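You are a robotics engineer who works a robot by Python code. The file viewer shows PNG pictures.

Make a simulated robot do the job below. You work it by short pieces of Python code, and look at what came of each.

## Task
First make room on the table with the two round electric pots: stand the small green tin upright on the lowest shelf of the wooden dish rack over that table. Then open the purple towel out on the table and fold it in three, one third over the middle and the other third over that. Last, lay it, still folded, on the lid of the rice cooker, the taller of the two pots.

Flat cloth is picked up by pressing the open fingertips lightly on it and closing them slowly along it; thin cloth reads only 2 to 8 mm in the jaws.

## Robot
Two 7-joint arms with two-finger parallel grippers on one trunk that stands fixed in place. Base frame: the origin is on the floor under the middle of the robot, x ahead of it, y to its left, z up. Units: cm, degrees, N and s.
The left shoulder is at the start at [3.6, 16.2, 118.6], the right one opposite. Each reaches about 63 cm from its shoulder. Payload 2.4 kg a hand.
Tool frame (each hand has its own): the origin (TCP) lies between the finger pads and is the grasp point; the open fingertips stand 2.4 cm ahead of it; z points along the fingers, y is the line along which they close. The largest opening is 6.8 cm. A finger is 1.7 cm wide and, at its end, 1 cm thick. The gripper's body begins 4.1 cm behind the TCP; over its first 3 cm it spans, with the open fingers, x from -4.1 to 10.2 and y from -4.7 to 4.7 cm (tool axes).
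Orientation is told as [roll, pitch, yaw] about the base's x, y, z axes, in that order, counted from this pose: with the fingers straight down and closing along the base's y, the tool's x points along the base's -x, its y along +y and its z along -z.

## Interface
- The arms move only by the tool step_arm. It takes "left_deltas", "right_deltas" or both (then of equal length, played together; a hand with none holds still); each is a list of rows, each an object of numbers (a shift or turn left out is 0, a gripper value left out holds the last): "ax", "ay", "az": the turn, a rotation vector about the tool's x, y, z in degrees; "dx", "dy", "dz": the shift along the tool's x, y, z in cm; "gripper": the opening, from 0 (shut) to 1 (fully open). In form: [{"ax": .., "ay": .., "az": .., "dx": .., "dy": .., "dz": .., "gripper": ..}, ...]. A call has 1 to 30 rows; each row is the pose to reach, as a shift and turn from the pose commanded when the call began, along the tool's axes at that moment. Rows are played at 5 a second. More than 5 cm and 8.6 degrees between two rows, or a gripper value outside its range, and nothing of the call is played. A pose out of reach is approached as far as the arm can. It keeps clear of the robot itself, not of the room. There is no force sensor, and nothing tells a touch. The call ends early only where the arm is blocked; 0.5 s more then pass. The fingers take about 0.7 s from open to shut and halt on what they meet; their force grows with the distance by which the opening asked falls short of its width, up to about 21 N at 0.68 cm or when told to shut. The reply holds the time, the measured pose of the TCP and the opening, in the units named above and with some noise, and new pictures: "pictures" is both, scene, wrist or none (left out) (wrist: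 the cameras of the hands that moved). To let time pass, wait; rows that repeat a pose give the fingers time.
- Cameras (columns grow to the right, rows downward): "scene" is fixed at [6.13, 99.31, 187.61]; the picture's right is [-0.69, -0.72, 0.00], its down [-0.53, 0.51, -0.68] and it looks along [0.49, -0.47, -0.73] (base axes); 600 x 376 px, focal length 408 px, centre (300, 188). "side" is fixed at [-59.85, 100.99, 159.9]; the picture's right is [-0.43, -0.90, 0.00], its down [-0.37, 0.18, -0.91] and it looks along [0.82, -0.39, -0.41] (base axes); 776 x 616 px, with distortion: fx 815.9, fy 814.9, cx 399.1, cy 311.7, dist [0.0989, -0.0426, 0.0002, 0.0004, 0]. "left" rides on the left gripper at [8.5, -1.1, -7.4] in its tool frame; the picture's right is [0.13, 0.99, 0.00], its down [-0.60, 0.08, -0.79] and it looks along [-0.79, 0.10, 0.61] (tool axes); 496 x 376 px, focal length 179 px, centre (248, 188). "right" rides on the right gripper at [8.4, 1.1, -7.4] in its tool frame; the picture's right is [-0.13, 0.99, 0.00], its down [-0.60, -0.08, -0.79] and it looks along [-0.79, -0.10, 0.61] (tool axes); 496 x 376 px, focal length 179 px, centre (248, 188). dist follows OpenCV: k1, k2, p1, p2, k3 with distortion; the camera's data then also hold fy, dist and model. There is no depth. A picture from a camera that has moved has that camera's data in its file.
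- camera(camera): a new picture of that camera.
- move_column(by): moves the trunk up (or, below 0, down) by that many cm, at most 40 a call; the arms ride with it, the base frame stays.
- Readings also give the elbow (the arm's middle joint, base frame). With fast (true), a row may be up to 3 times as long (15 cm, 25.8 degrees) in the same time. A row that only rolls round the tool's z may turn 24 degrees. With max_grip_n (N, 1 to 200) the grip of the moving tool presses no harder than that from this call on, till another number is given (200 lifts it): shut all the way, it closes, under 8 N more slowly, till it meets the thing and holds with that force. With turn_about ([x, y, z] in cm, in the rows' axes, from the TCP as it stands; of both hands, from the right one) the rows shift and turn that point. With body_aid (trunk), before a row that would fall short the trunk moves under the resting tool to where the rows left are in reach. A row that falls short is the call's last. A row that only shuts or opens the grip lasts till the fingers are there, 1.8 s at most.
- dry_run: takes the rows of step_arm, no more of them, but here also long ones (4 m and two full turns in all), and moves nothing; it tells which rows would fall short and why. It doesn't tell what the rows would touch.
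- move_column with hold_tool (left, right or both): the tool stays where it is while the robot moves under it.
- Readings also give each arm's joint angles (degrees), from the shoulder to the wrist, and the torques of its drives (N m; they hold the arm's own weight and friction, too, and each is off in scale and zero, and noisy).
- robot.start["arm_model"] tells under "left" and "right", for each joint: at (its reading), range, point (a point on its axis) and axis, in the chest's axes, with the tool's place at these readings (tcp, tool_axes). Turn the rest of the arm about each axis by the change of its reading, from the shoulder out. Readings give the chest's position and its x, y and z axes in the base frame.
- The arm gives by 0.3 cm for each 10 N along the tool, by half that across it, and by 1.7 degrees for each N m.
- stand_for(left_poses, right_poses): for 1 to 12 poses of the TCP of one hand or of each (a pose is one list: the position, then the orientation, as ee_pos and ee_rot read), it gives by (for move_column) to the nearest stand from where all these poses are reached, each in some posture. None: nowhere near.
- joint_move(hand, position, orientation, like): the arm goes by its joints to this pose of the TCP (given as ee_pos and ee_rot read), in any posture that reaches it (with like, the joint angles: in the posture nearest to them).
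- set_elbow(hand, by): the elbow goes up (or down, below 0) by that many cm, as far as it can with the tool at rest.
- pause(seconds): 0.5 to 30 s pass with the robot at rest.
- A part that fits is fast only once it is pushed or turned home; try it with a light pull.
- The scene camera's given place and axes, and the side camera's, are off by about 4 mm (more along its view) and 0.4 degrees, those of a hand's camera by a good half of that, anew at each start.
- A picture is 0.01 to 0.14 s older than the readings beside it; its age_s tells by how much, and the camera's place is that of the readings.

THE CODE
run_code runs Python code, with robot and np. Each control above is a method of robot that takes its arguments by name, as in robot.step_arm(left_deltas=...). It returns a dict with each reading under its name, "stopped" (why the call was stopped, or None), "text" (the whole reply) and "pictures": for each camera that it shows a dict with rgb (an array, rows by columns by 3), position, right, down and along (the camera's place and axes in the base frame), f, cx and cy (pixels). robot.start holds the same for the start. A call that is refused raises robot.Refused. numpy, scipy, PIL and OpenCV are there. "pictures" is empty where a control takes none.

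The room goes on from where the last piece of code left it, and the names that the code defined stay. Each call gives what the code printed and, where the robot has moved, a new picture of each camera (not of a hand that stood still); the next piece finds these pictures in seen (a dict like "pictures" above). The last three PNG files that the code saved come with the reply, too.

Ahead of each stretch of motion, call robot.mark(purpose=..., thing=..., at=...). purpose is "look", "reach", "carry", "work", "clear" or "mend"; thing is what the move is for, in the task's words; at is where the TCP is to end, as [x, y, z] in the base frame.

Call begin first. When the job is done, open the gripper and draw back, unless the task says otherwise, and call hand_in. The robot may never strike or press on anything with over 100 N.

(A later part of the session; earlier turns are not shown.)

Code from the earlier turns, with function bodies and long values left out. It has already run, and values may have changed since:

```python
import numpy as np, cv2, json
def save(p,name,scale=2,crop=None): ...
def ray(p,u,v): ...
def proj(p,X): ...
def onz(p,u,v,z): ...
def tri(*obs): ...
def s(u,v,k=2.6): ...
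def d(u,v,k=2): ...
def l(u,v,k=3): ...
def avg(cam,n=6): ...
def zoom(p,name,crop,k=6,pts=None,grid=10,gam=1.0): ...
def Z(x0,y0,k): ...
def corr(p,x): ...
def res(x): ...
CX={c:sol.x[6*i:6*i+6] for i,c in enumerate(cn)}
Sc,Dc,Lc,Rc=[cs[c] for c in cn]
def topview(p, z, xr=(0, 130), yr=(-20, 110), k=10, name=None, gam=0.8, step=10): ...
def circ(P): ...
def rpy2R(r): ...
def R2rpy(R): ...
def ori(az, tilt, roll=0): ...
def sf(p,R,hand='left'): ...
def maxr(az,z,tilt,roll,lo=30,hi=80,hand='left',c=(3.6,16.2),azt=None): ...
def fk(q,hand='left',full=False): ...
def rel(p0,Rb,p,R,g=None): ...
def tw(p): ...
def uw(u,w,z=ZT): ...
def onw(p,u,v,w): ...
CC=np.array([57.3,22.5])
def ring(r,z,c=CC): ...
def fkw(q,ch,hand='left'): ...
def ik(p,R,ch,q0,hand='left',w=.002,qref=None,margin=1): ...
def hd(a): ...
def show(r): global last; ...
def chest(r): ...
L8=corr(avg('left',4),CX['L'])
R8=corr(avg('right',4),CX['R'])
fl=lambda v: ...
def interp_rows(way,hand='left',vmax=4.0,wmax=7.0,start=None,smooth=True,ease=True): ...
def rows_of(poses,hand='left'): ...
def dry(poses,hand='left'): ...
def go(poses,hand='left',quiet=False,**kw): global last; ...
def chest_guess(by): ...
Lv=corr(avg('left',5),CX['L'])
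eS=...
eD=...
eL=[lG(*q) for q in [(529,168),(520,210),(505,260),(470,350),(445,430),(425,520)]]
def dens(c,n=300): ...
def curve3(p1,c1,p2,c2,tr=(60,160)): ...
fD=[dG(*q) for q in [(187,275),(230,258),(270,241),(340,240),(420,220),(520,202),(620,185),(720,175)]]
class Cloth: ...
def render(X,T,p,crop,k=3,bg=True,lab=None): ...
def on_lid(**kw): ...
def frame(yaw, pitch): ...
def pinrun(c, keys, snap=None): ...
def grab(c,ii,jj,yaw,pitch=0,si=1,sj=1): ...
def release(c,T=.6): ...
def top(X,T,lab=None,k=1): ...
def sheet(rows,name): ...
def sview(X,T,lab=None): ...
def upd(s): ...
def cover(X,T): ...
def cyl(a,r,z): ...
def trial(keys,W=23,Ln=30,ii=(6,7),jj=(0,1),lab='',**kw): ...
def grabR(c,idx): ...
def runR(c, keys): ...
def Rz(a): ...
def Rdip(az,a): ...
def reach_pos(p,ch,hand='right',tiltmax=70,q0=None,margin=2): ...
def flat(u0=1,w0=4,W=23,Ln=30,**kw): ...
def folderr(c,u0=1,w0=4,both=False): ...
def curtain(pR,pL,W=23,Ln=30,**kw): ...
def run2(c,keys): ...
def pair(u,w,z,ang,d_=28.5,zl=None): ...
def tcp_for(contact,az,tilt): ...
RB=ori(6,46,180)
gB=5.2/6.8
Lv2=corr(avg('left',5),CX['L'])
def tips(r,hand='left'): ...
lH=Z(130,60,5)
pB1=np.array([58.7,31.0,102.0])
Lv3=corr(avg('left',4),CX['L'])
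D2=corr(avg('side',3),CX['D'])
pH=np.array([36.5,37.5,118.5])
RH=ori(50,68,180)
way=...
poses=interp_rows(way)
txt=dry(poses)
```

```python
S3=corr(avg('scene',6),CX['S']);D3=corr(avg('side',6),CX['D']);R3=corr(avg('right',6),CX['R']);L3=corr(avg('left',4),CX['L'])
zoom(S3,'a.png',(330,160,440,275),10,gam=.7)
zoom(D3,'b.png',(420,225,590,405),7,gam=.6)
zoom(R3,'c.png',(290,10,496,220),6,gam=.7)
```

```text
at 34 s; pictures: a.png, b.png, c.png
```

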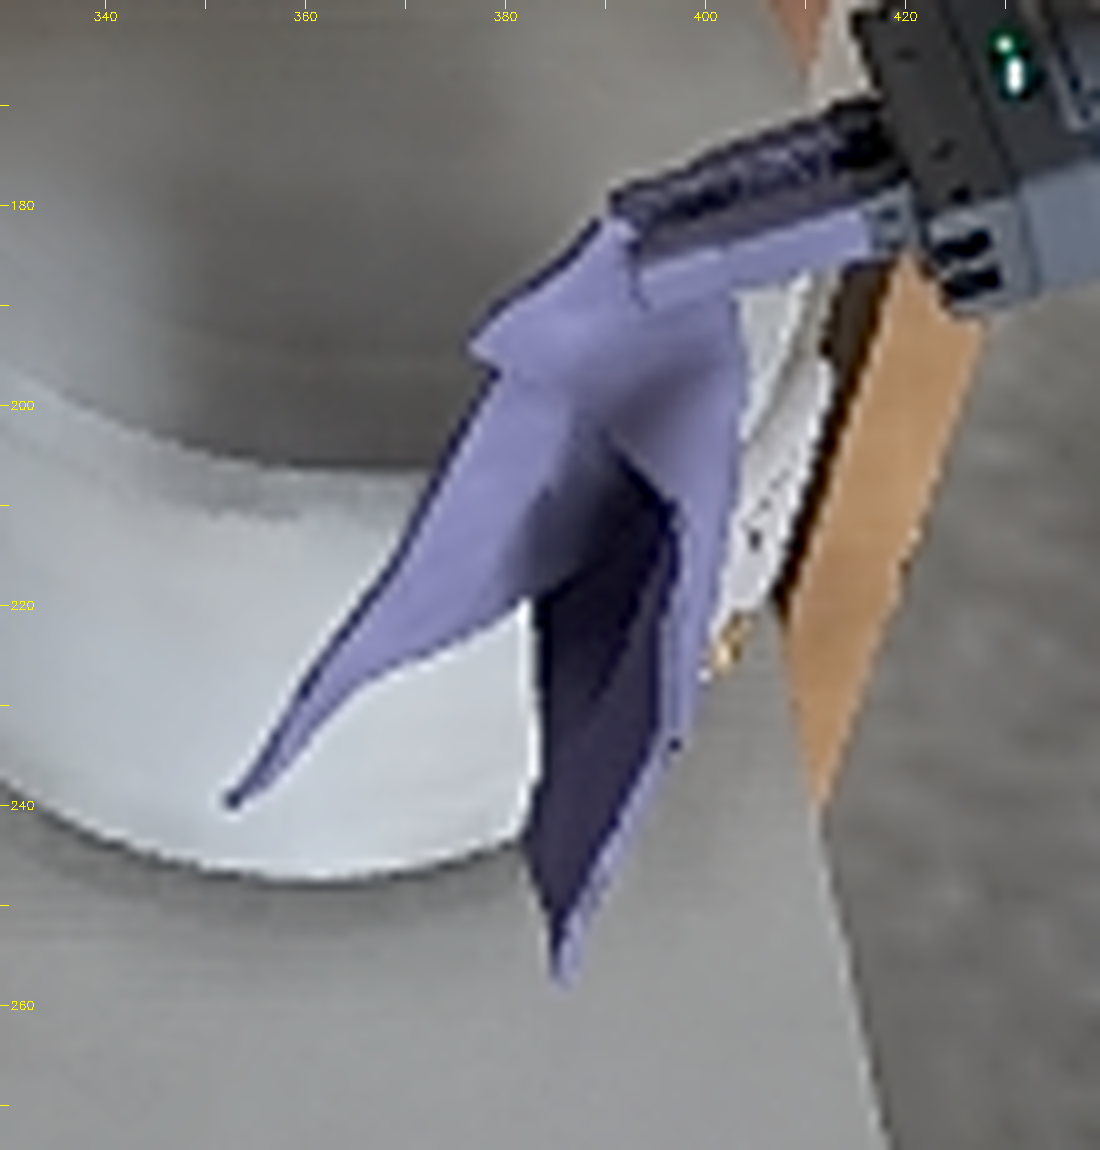

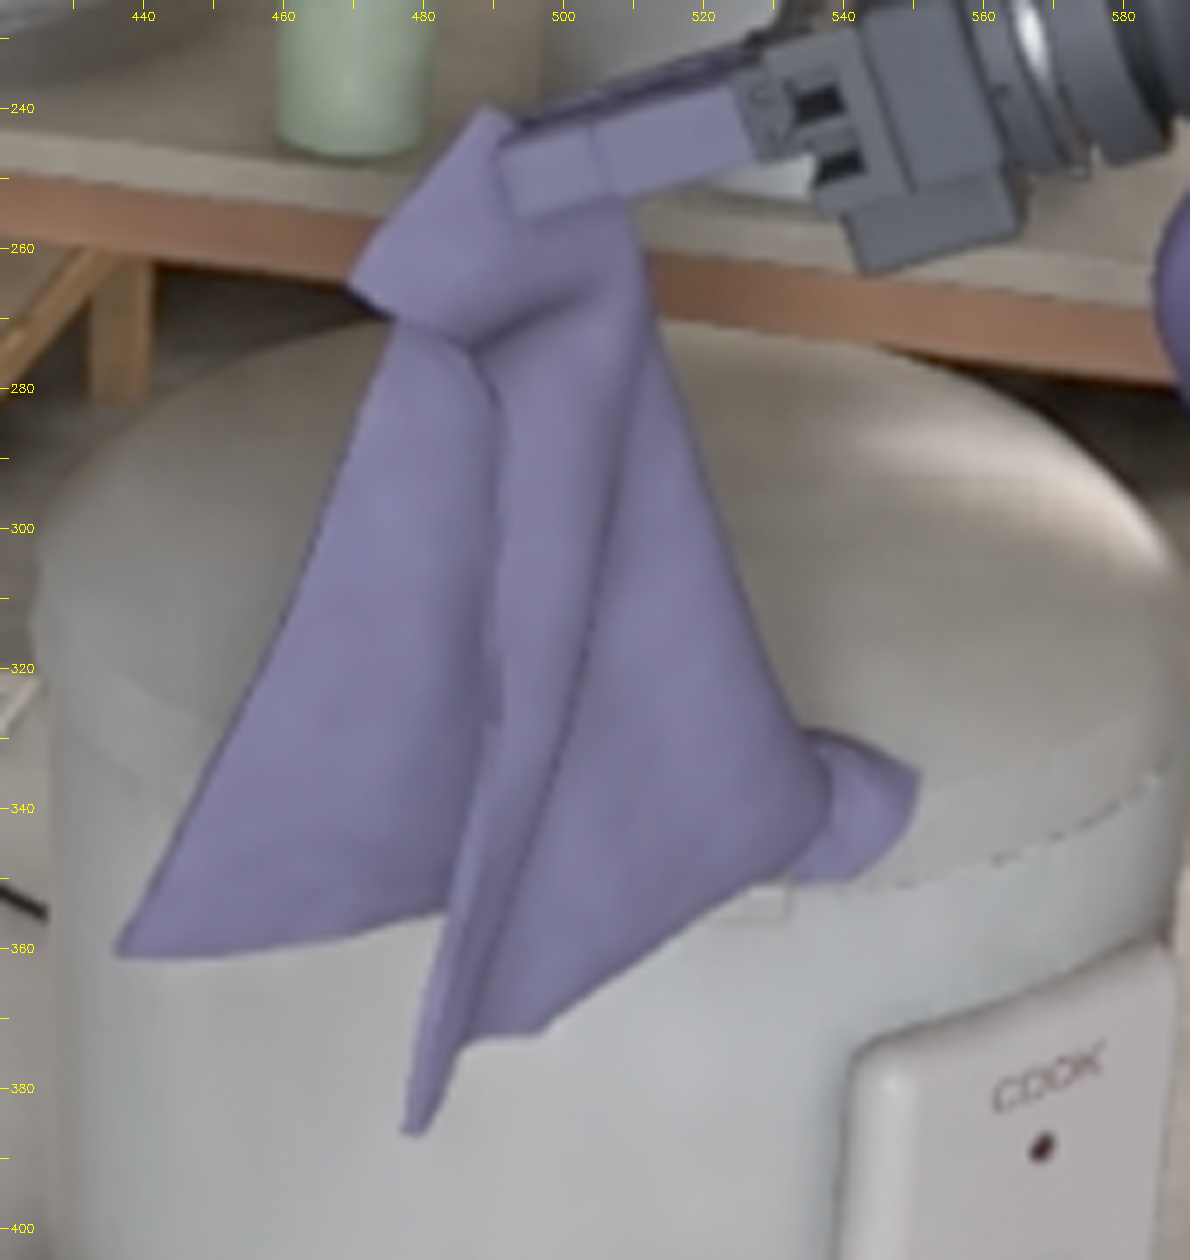

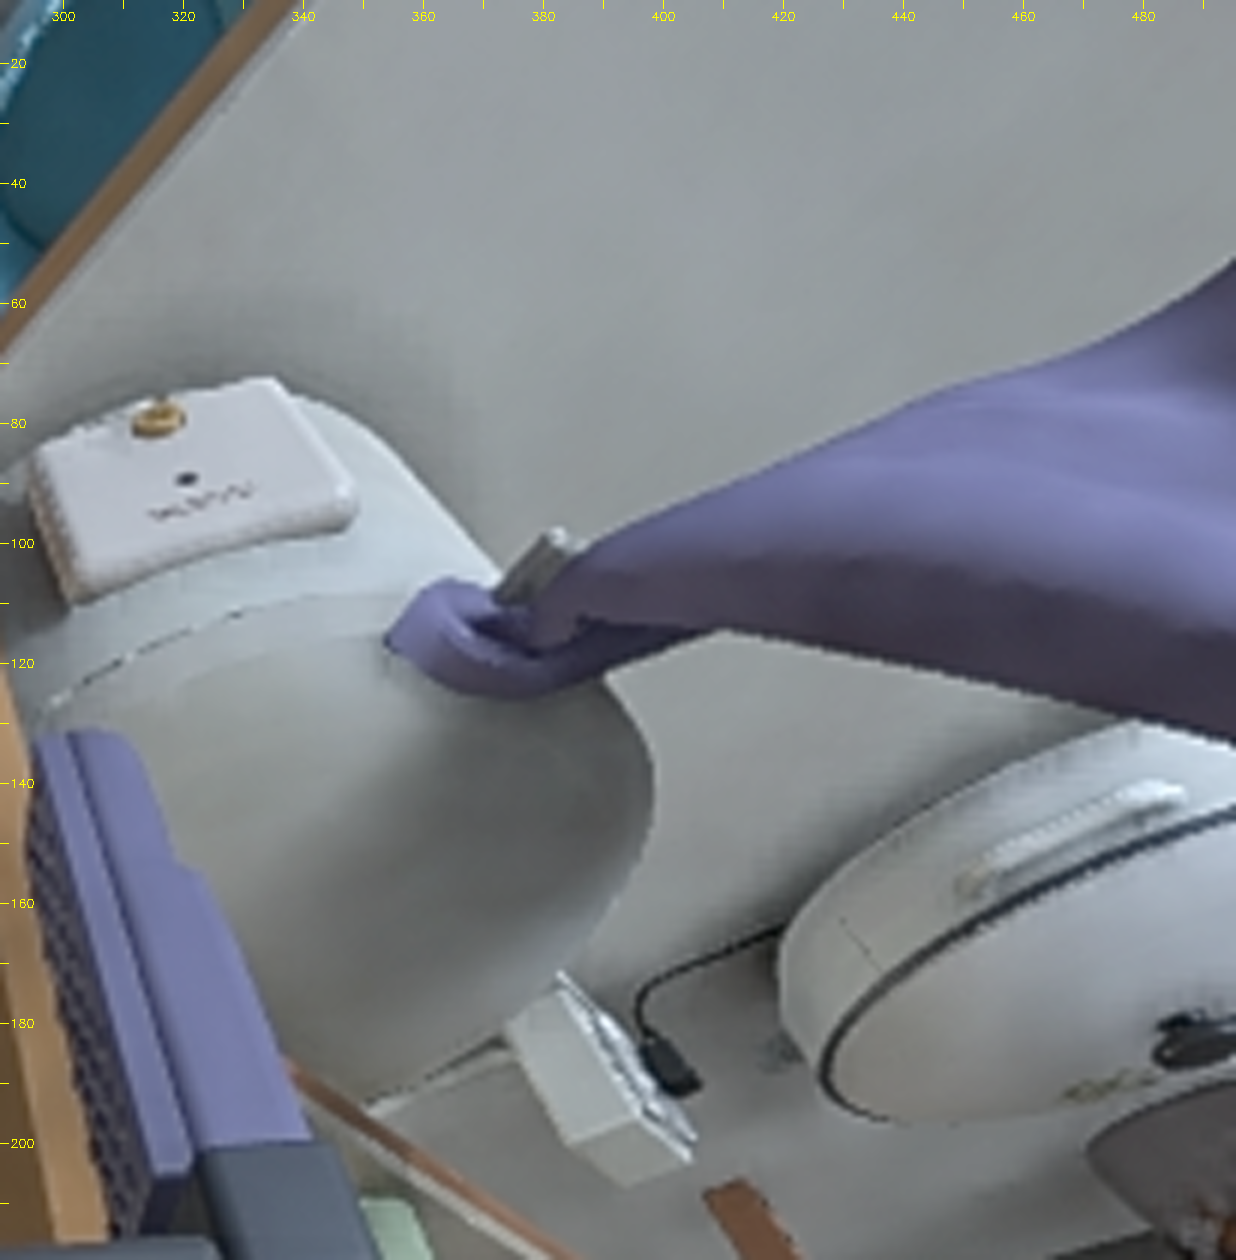

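```python
zoom(R3,'a.png',(345,85,425,135),16,gam=.7)
zoom(D3,'b.png',(490,315,570,375),16,gam=.8)
zoom(L3,'c.png',(255,130,420,310),7,gam=.55)
sI=Z(330,160,10);dI=Z(420,225,7);rI=Z(290,10,6)
def pol(P): P=np.array(P);return (round(float(np.degrees(np.arctan2(P[1]-CC[1],P[0]-CC[0]))%360),1),round(float(np.linalg.norm(P[:2]-CC)),1),round(float(P[2]),1))
for nm,ob in dict(B=[(S3,*sI(469,347)),(D3,*dI(349,286))],C=[(S3,*sI(228,806)),(D3,*dI(114,952))],A=[(S3,*sI(562,988)),(D3,*dI(410,1135))],D=[(R3,*rI(384,645)),(D3,*dI(922,774))],tab=[(R3,*rI(558,530)),(D3,*dI(787,900))]).items():
    X,e=tri(*ob);print(nm,X,e,pol(X))
rJ=Z(270,60,8);dJ=Z(500,255,10);lJ=Z(180,95,9)
for nm,ob in dict(tabL=[(Dc,*dJ(690,905)),(R8,*rJ(626,330)),(L8,*lJ(445,405))],tabR=[(Dc,*dJ(925,822)),(R8,*rJ(383,385)),(L8,*lJ(228,412))]).items():
    X,e=tri(*ob);print(nm,X,e,pol(X))
```

```text
B [ 39.64  41.84 114.77] [0.09, 0.09] (132.4, 26.2, 114.8)
C [41.35 46.34 98.62] [0.06, 0.06] (123.8, 28.7, 98.6)
A [31.79 44.23 98.29] [0.0, 0.0] (139.6, 33.5, 98.3)
D [42.02 23.91 98.14] [0.05, 0.05] (174.7, 15.3, 98.1)
tab [39.67 29.09 96.75] [0.16, 0.16] (159.5, 18.8, 96.8)
tabL [39.09 22.36 97.13] [0.07, 0.1, 0.12] (180.4, 18.2, 97.1)
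tabR [39.95 16.83 97.08] [0.12, 0.24, 0.19] (198.1, 18.3, 97.1)
at 34 s; pictures: a.png, b.png, c.png
```

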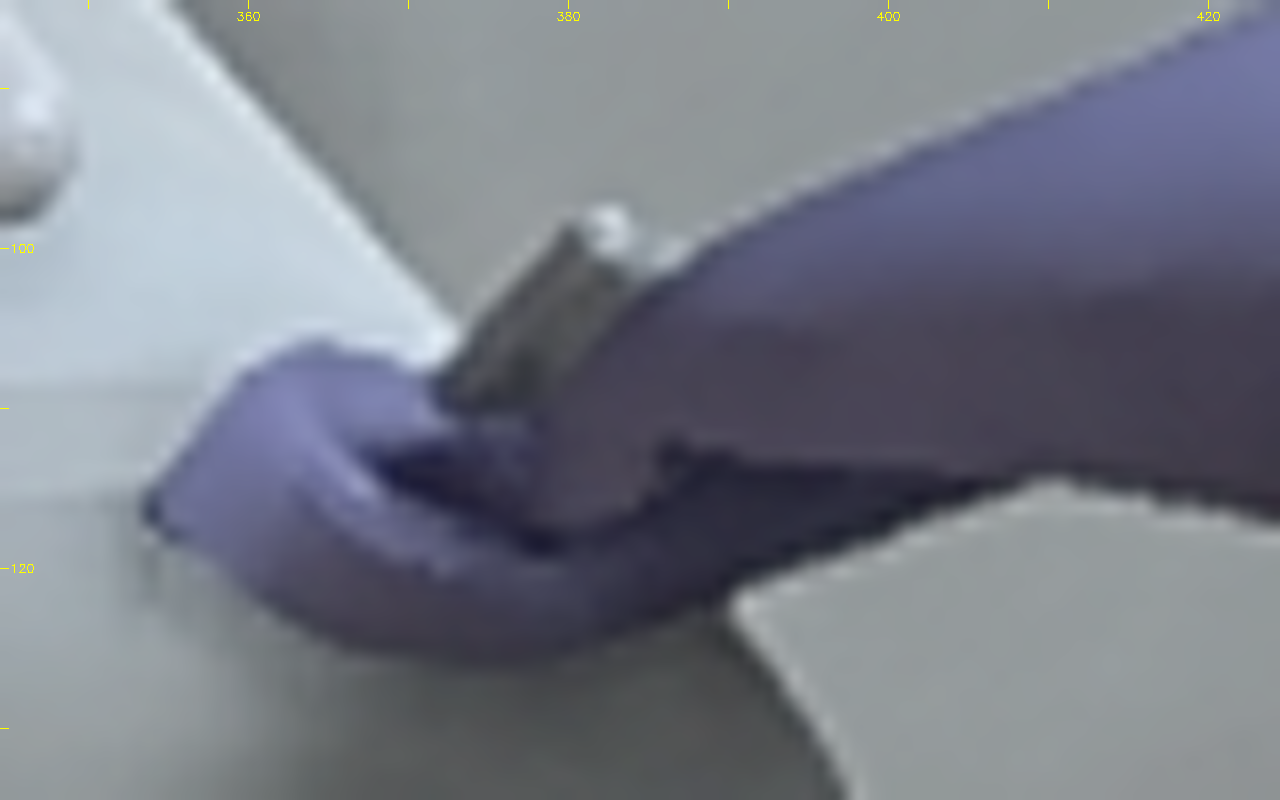

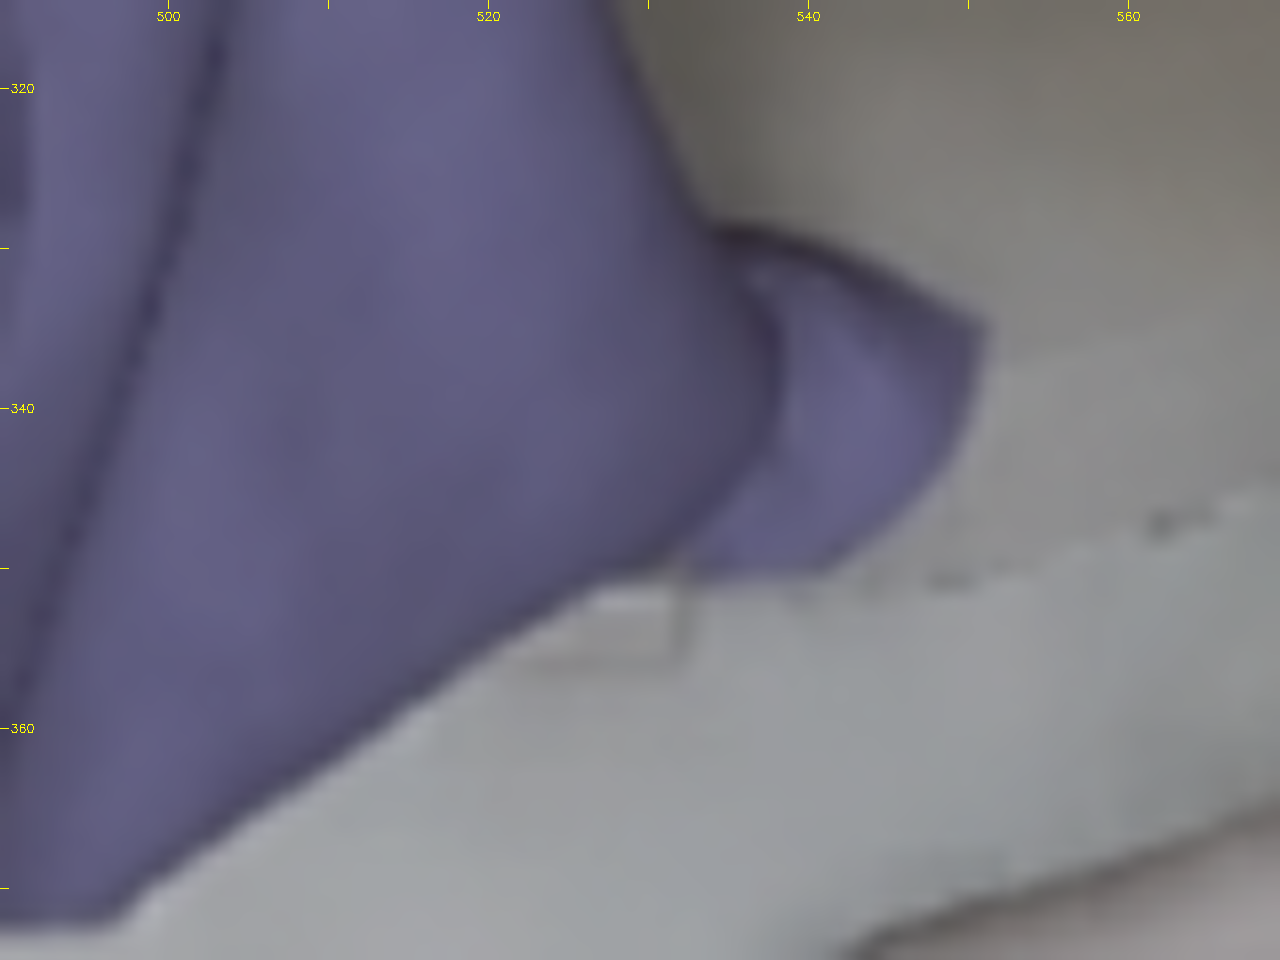

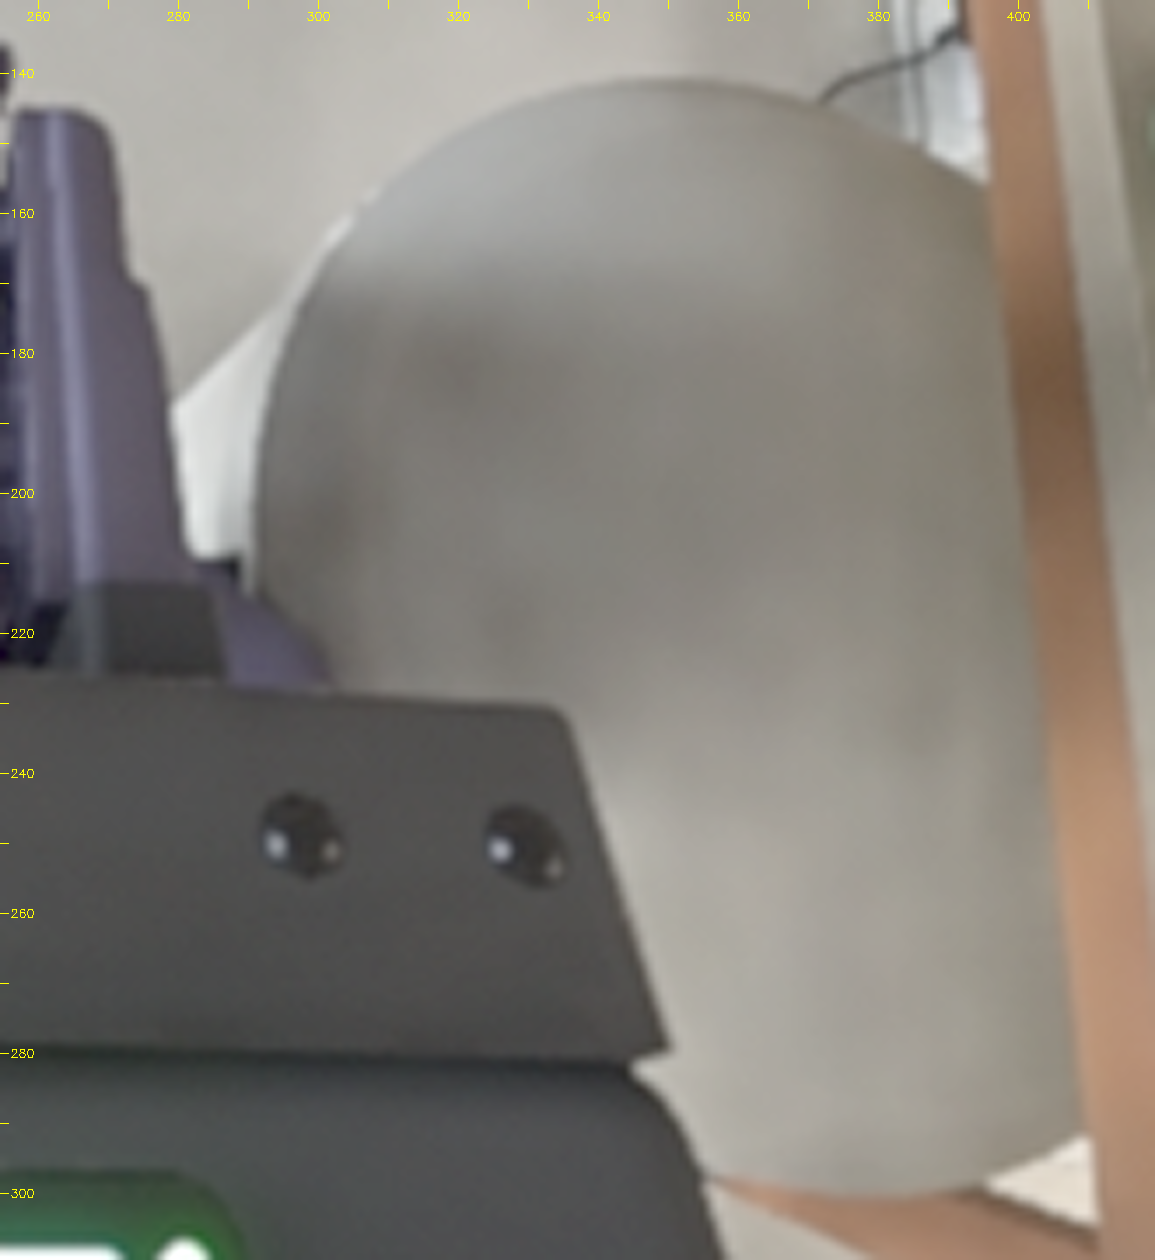

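```python
snag=np.array([42.3,27,96.7])
for rl in [180,150,210]:
    way=[([32,33,116],ori(5,62,180),0,2.8),([28,24,113],ori(-45,58,(180+rl)/2),0,2.8),([25,15.5,110],ori(-82,60,rl),0,2.5)]
    poses=interp_rows(way,wmax=8.2);print(rl,len(poses),dry(poses))
    qq=np.array(last['left_joint angles']);c_=chest(last)
    for p,R,g in poses[::3]+poses[-1:]:
        qq,e,a=ik(p,R,c_,qq);print('  ',p,qq.round(),round(e,1),round(a,1),'snag dist',round(np.linalg.norm(p+1.8*R[:,2]-snag),1))
```

```text
180 17 left hand would fall short: row 12, 13, 14, 15, 16, 17 (row 12: joint 6, 7 at its end (1 is at the shoulder); short by 1.3 cm and 6.0 degrees; another posture of the arm reaches the last pose; with body_aid the robot looks for a place from which the rows are in reach)
   [ 35.71  36.76 118.07] [  -2.  104.   37.  123.   52.  -92. -106.] 0.0 0.0 snag dist 24.0
   [ 33.34  34.59 116.8 ] [   4.   83.   47.  130.   62.  -89. -135.] 0.0 0.0 snag dist 22.2
   [ 31.21  31.7  115.48] [   8.   72.   54.  130.   82.  -89. -158.] 0.0 0.0 snag dist 20.8
   [ 29.37  27.53 114.13] [  42.   51.   38.  129.   90. -114. -171.] 0.1 0.6 snag dist 20.2
   [ 27.53  22.77 112.57] [  45.   46.   34.  130.  106. -114. -171.] 0.9 4.2 snag dist 21.0
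   [ 25.63  17.32 110.65] [  47.   36.   27.  134.  116. -114. -171.] 1.7 7.0 snag dist 23.6
   [ 25.   15.5 110. ] [  48.   32.   24.  135.  119. -114. -171.] 2.0 8.0 snag dist 24.8
150 15 every row is in reach
   [ 35.69  36.74 118.06] [  -2.  103.   37.  124.   52.  -92. -107.] 0.0 0.0 snag dist 23.9
   [ 33.25  34.5  116.75] [   4.   82.   48.  130.   63.  -89. -136.] 0.0 0.0 snag dist 22.2
   [ 30.95  31.18 115.3 ] [   8.   72.   53.  129.   85.  -90. -157.] 0.0 0.0 snag dist 20.6
   [ 28.78  26.01 113.66] [  11.   68.   50.  128.  106.  -89. -167.] 0.0 0.0 snag dist 20.2
   [ 26.53  19.96 111.58] [  22.   63.   34.  129.  120.  -90. -171.] 0.0 0.0 snag dist 22.2
   [ 25.   15.5 110. ] [  31.   56.   19.  130.  125.  -91. -171.] 0.0 0.0 snag dist 24.8
210 19 left hand would fall short: row 10, 11, 12, 13, 14, 15, 16, 17, 18, 19 (row 10: joint 7 at its end (1 is at the shoulder); short by 1.2 cm and 8.0 degrees; another posture of the arm reaches the last pose; with body_aid the robot looks for a place from which the rows are in reach)
   [ 35.69  36.74 118.06] [  -2.  104.   37.  124.   52.  -92. -107.] 0.0 0.0 snag dist 23.9
   [ 33.23  34.48 116.74] [   4.   82.   48.  131.   63.  -89. -135.] 0.0 0.0 snag dist 22.2
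   [ 31.21  31.7  115.48] [   7.   71.   54.  131.   81.  -89. -160.] 0.0 0.0 snag dist 20.8
   [ 29.6   28.13 114.31] [  35.   58.   39.  132.   90. -105. -171.] 0.9 5.2 snag dist 20.2
   [ 28.07  24.19 113.06] [  48.   50.   31.  134.  103. -114. -171.] 2.4 11.4 snag dist 20.6
   [ 26.53  19.95 111.58] [  53.   42.   28.  140.  113. -114. -171.] 4.1 17.0 snag dist 22.2
   [ 25.   15.5 110. ] [  59.   31.   21.  143.  122. -114. -171.] 5.7 21.6 snag dist 24.8
   [ 25.   15.5 110. ] [  59.   31.   21.  143.  122. -114. -171.] 5.7 21.6 snag dist 24.8
at 34 s; pictures: scene, side
```

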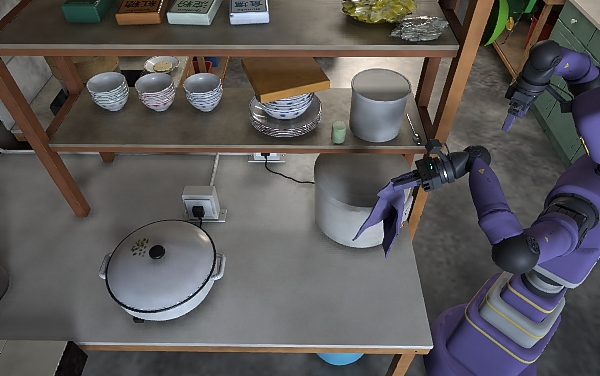

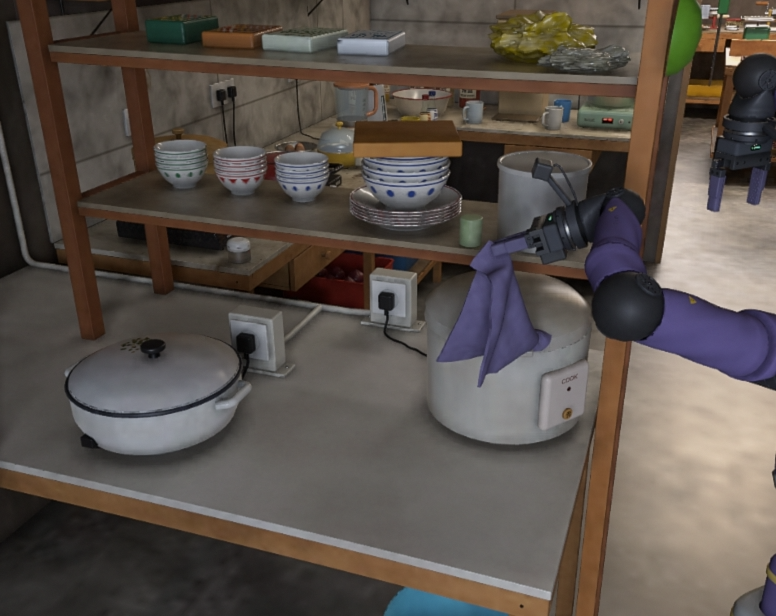

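```python
pS=np.array([26,17,110.]);RS=ori(-78,60,150)
way=[([32,33,116],ori(5,62,180),0,2.8),([28,24,113],ori(-45,58,165),0,2.8),(pS,RS,0,2.5)]
poses=interp_rows(way,wmax=8.2);txt=dry(poses);print(txt)
if 'every row' in txt:
    robot.mark(purpose='mend',thing='purple towel',at=fl(pS))
    r=go(poses)
    S3=corr(avg('scene',4),CX['S']);D3=corr(avg('side',4),CX['D']);R3=corr(avg('right',4),CX['R'])
    zoom(S3,'a.png',(360,140,500,280),8,gam=.7)
    zoom(D3,'b.png',(490,240,720,450),6,gam=.6)
    zoom(R3,'c.png',(250,0,496,200),6,gam=.7)
```

```text
every row is in reach
t 37.7 pos [26.2, 17.07, 109.95] err [ 0.2   0.07 -0.05] 0.2 w 0.55 q [26.4, 59.6, 22.8, 128.9, 125.4, -88.9, -172.4] tau [3.35, 6.53, 2.52, -0.26, 0.28, 0.94, 0.06] elbow [10.52, 37.49, 101.17] chest [2.94, 0.2, 110.79] stopped None
at 39 s; pictures: scene, left, side, a.png, b.png, c.png
```

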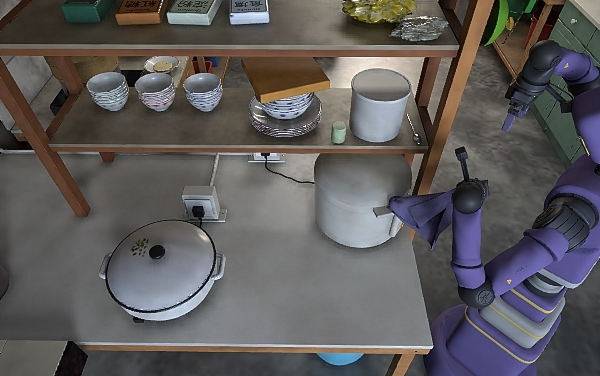

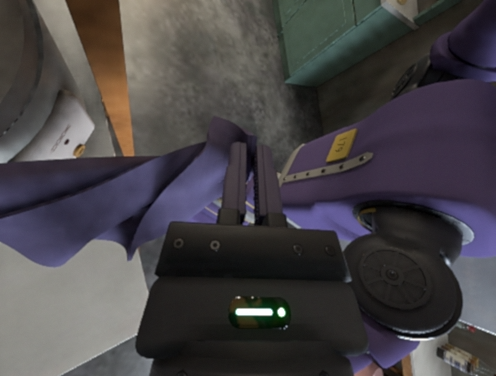

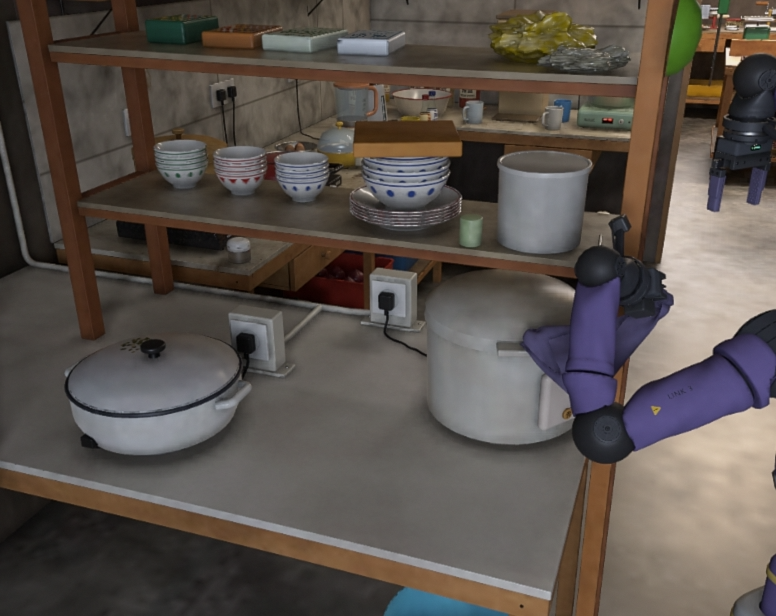

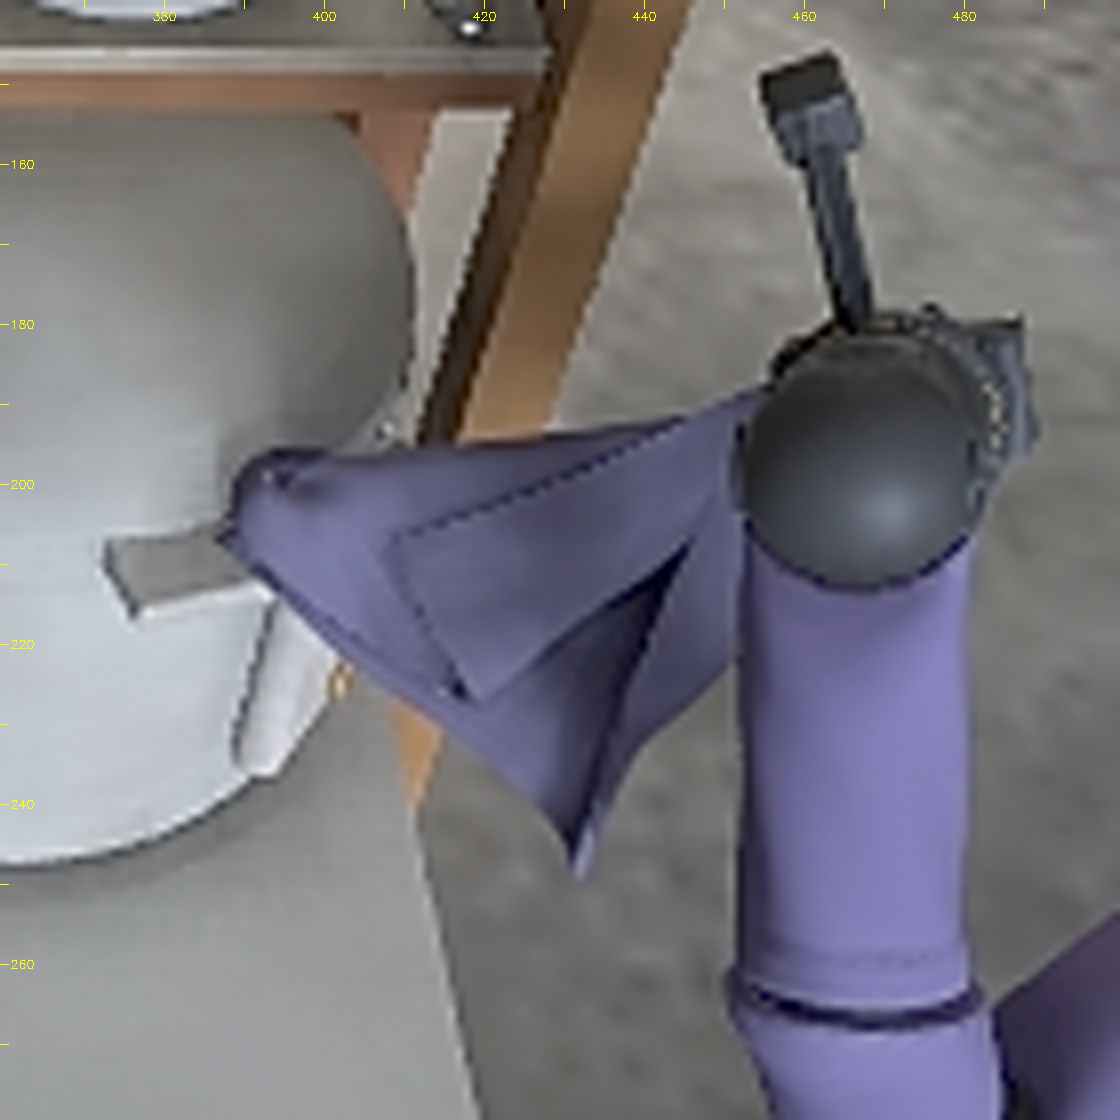

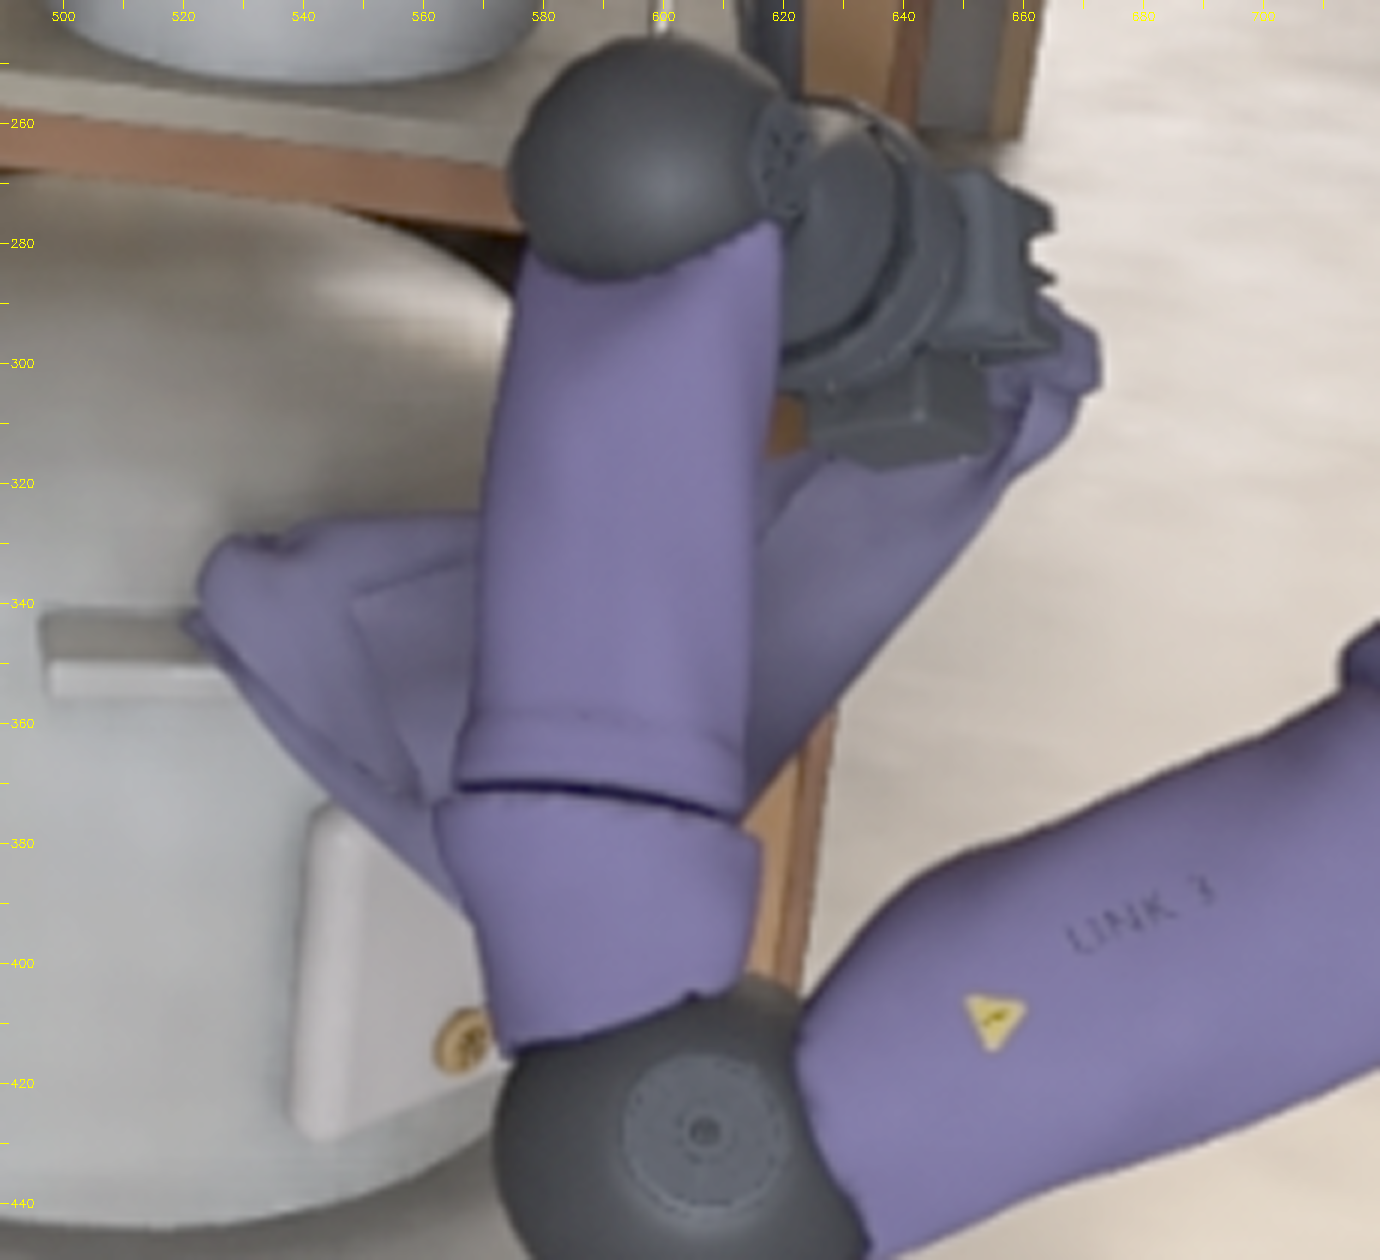

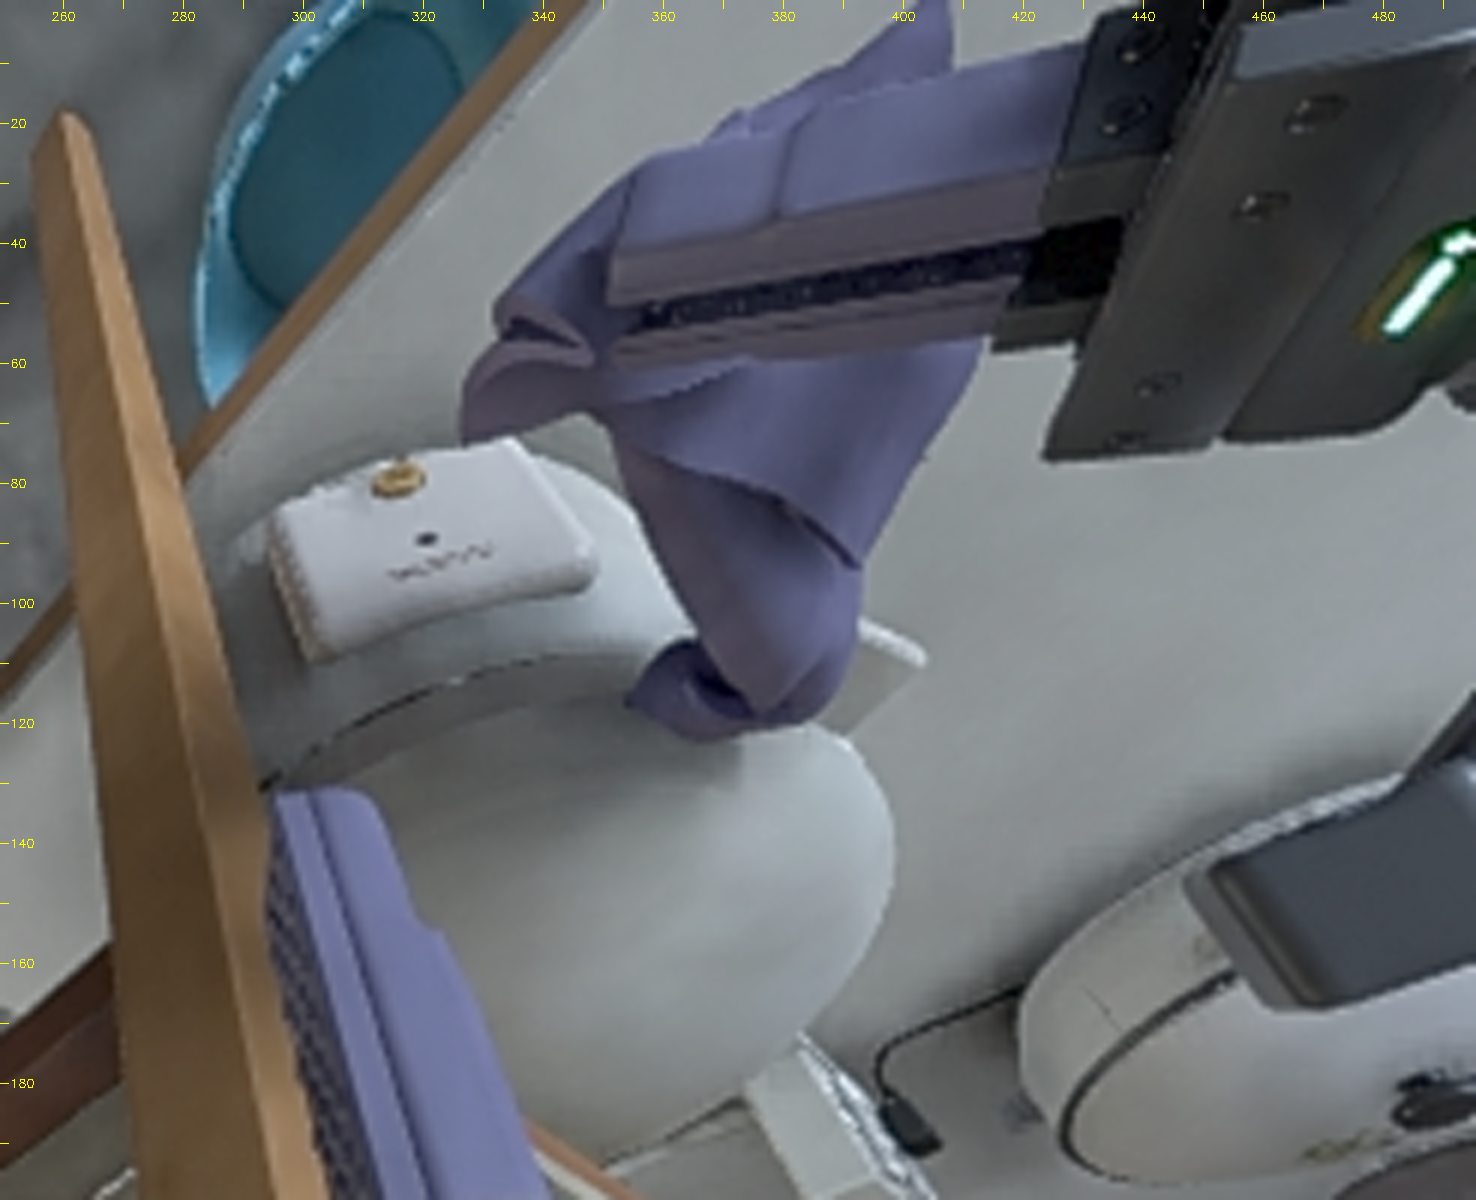

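```python
def look3():
    global S3,D3,R3
    S3=corr(avg('scene',3),CX['S']);D3=corr(avg('side',3),CX['D']);R3=corr(avg('right',3),CX['R'])
pS=np.array([27.3,9.3,105.7]);RS=ori(-78,62,146)
poses=interp_rows([(pS,RS,0,1.6)]);txt=dry(poses);print(txt,np.linalg.norm(pS+1.8*RS[:,2]-snag))
if 'every row' in txt:
    robot.mark(purpose='mend',thing='purple towel',at=fl(pS))
    r=go(poses);look3()
    zoom(S3,'a.png',(360,140,500,280),8,gam=.7)
    zoom(D3,'b.png',(470,260,700,450),6,gam=.6)
    zoom(R3,'c.png',(220,0,460,200),6,gam=.7)
```

```text
every row is in reach 25.54286667744294
t 40.2 pos [27.33, 9.26, 105.69] err [ 0.03 -0.04 -0.01] 0.4 w 0.55 q [29.9, 48.8, 2.7, 139.6, 105.4, -78.7, -161.5] tau [3.2, 4.43, 3.05, 1.07, 0.43, 0.86, 0.02] elbow [13.16, 34.26, 97.21] chest [2.96, 0.15, 110.83] stopped None
at 41 s; pictures: scene, left, side, a.png, b.png, c.png
```

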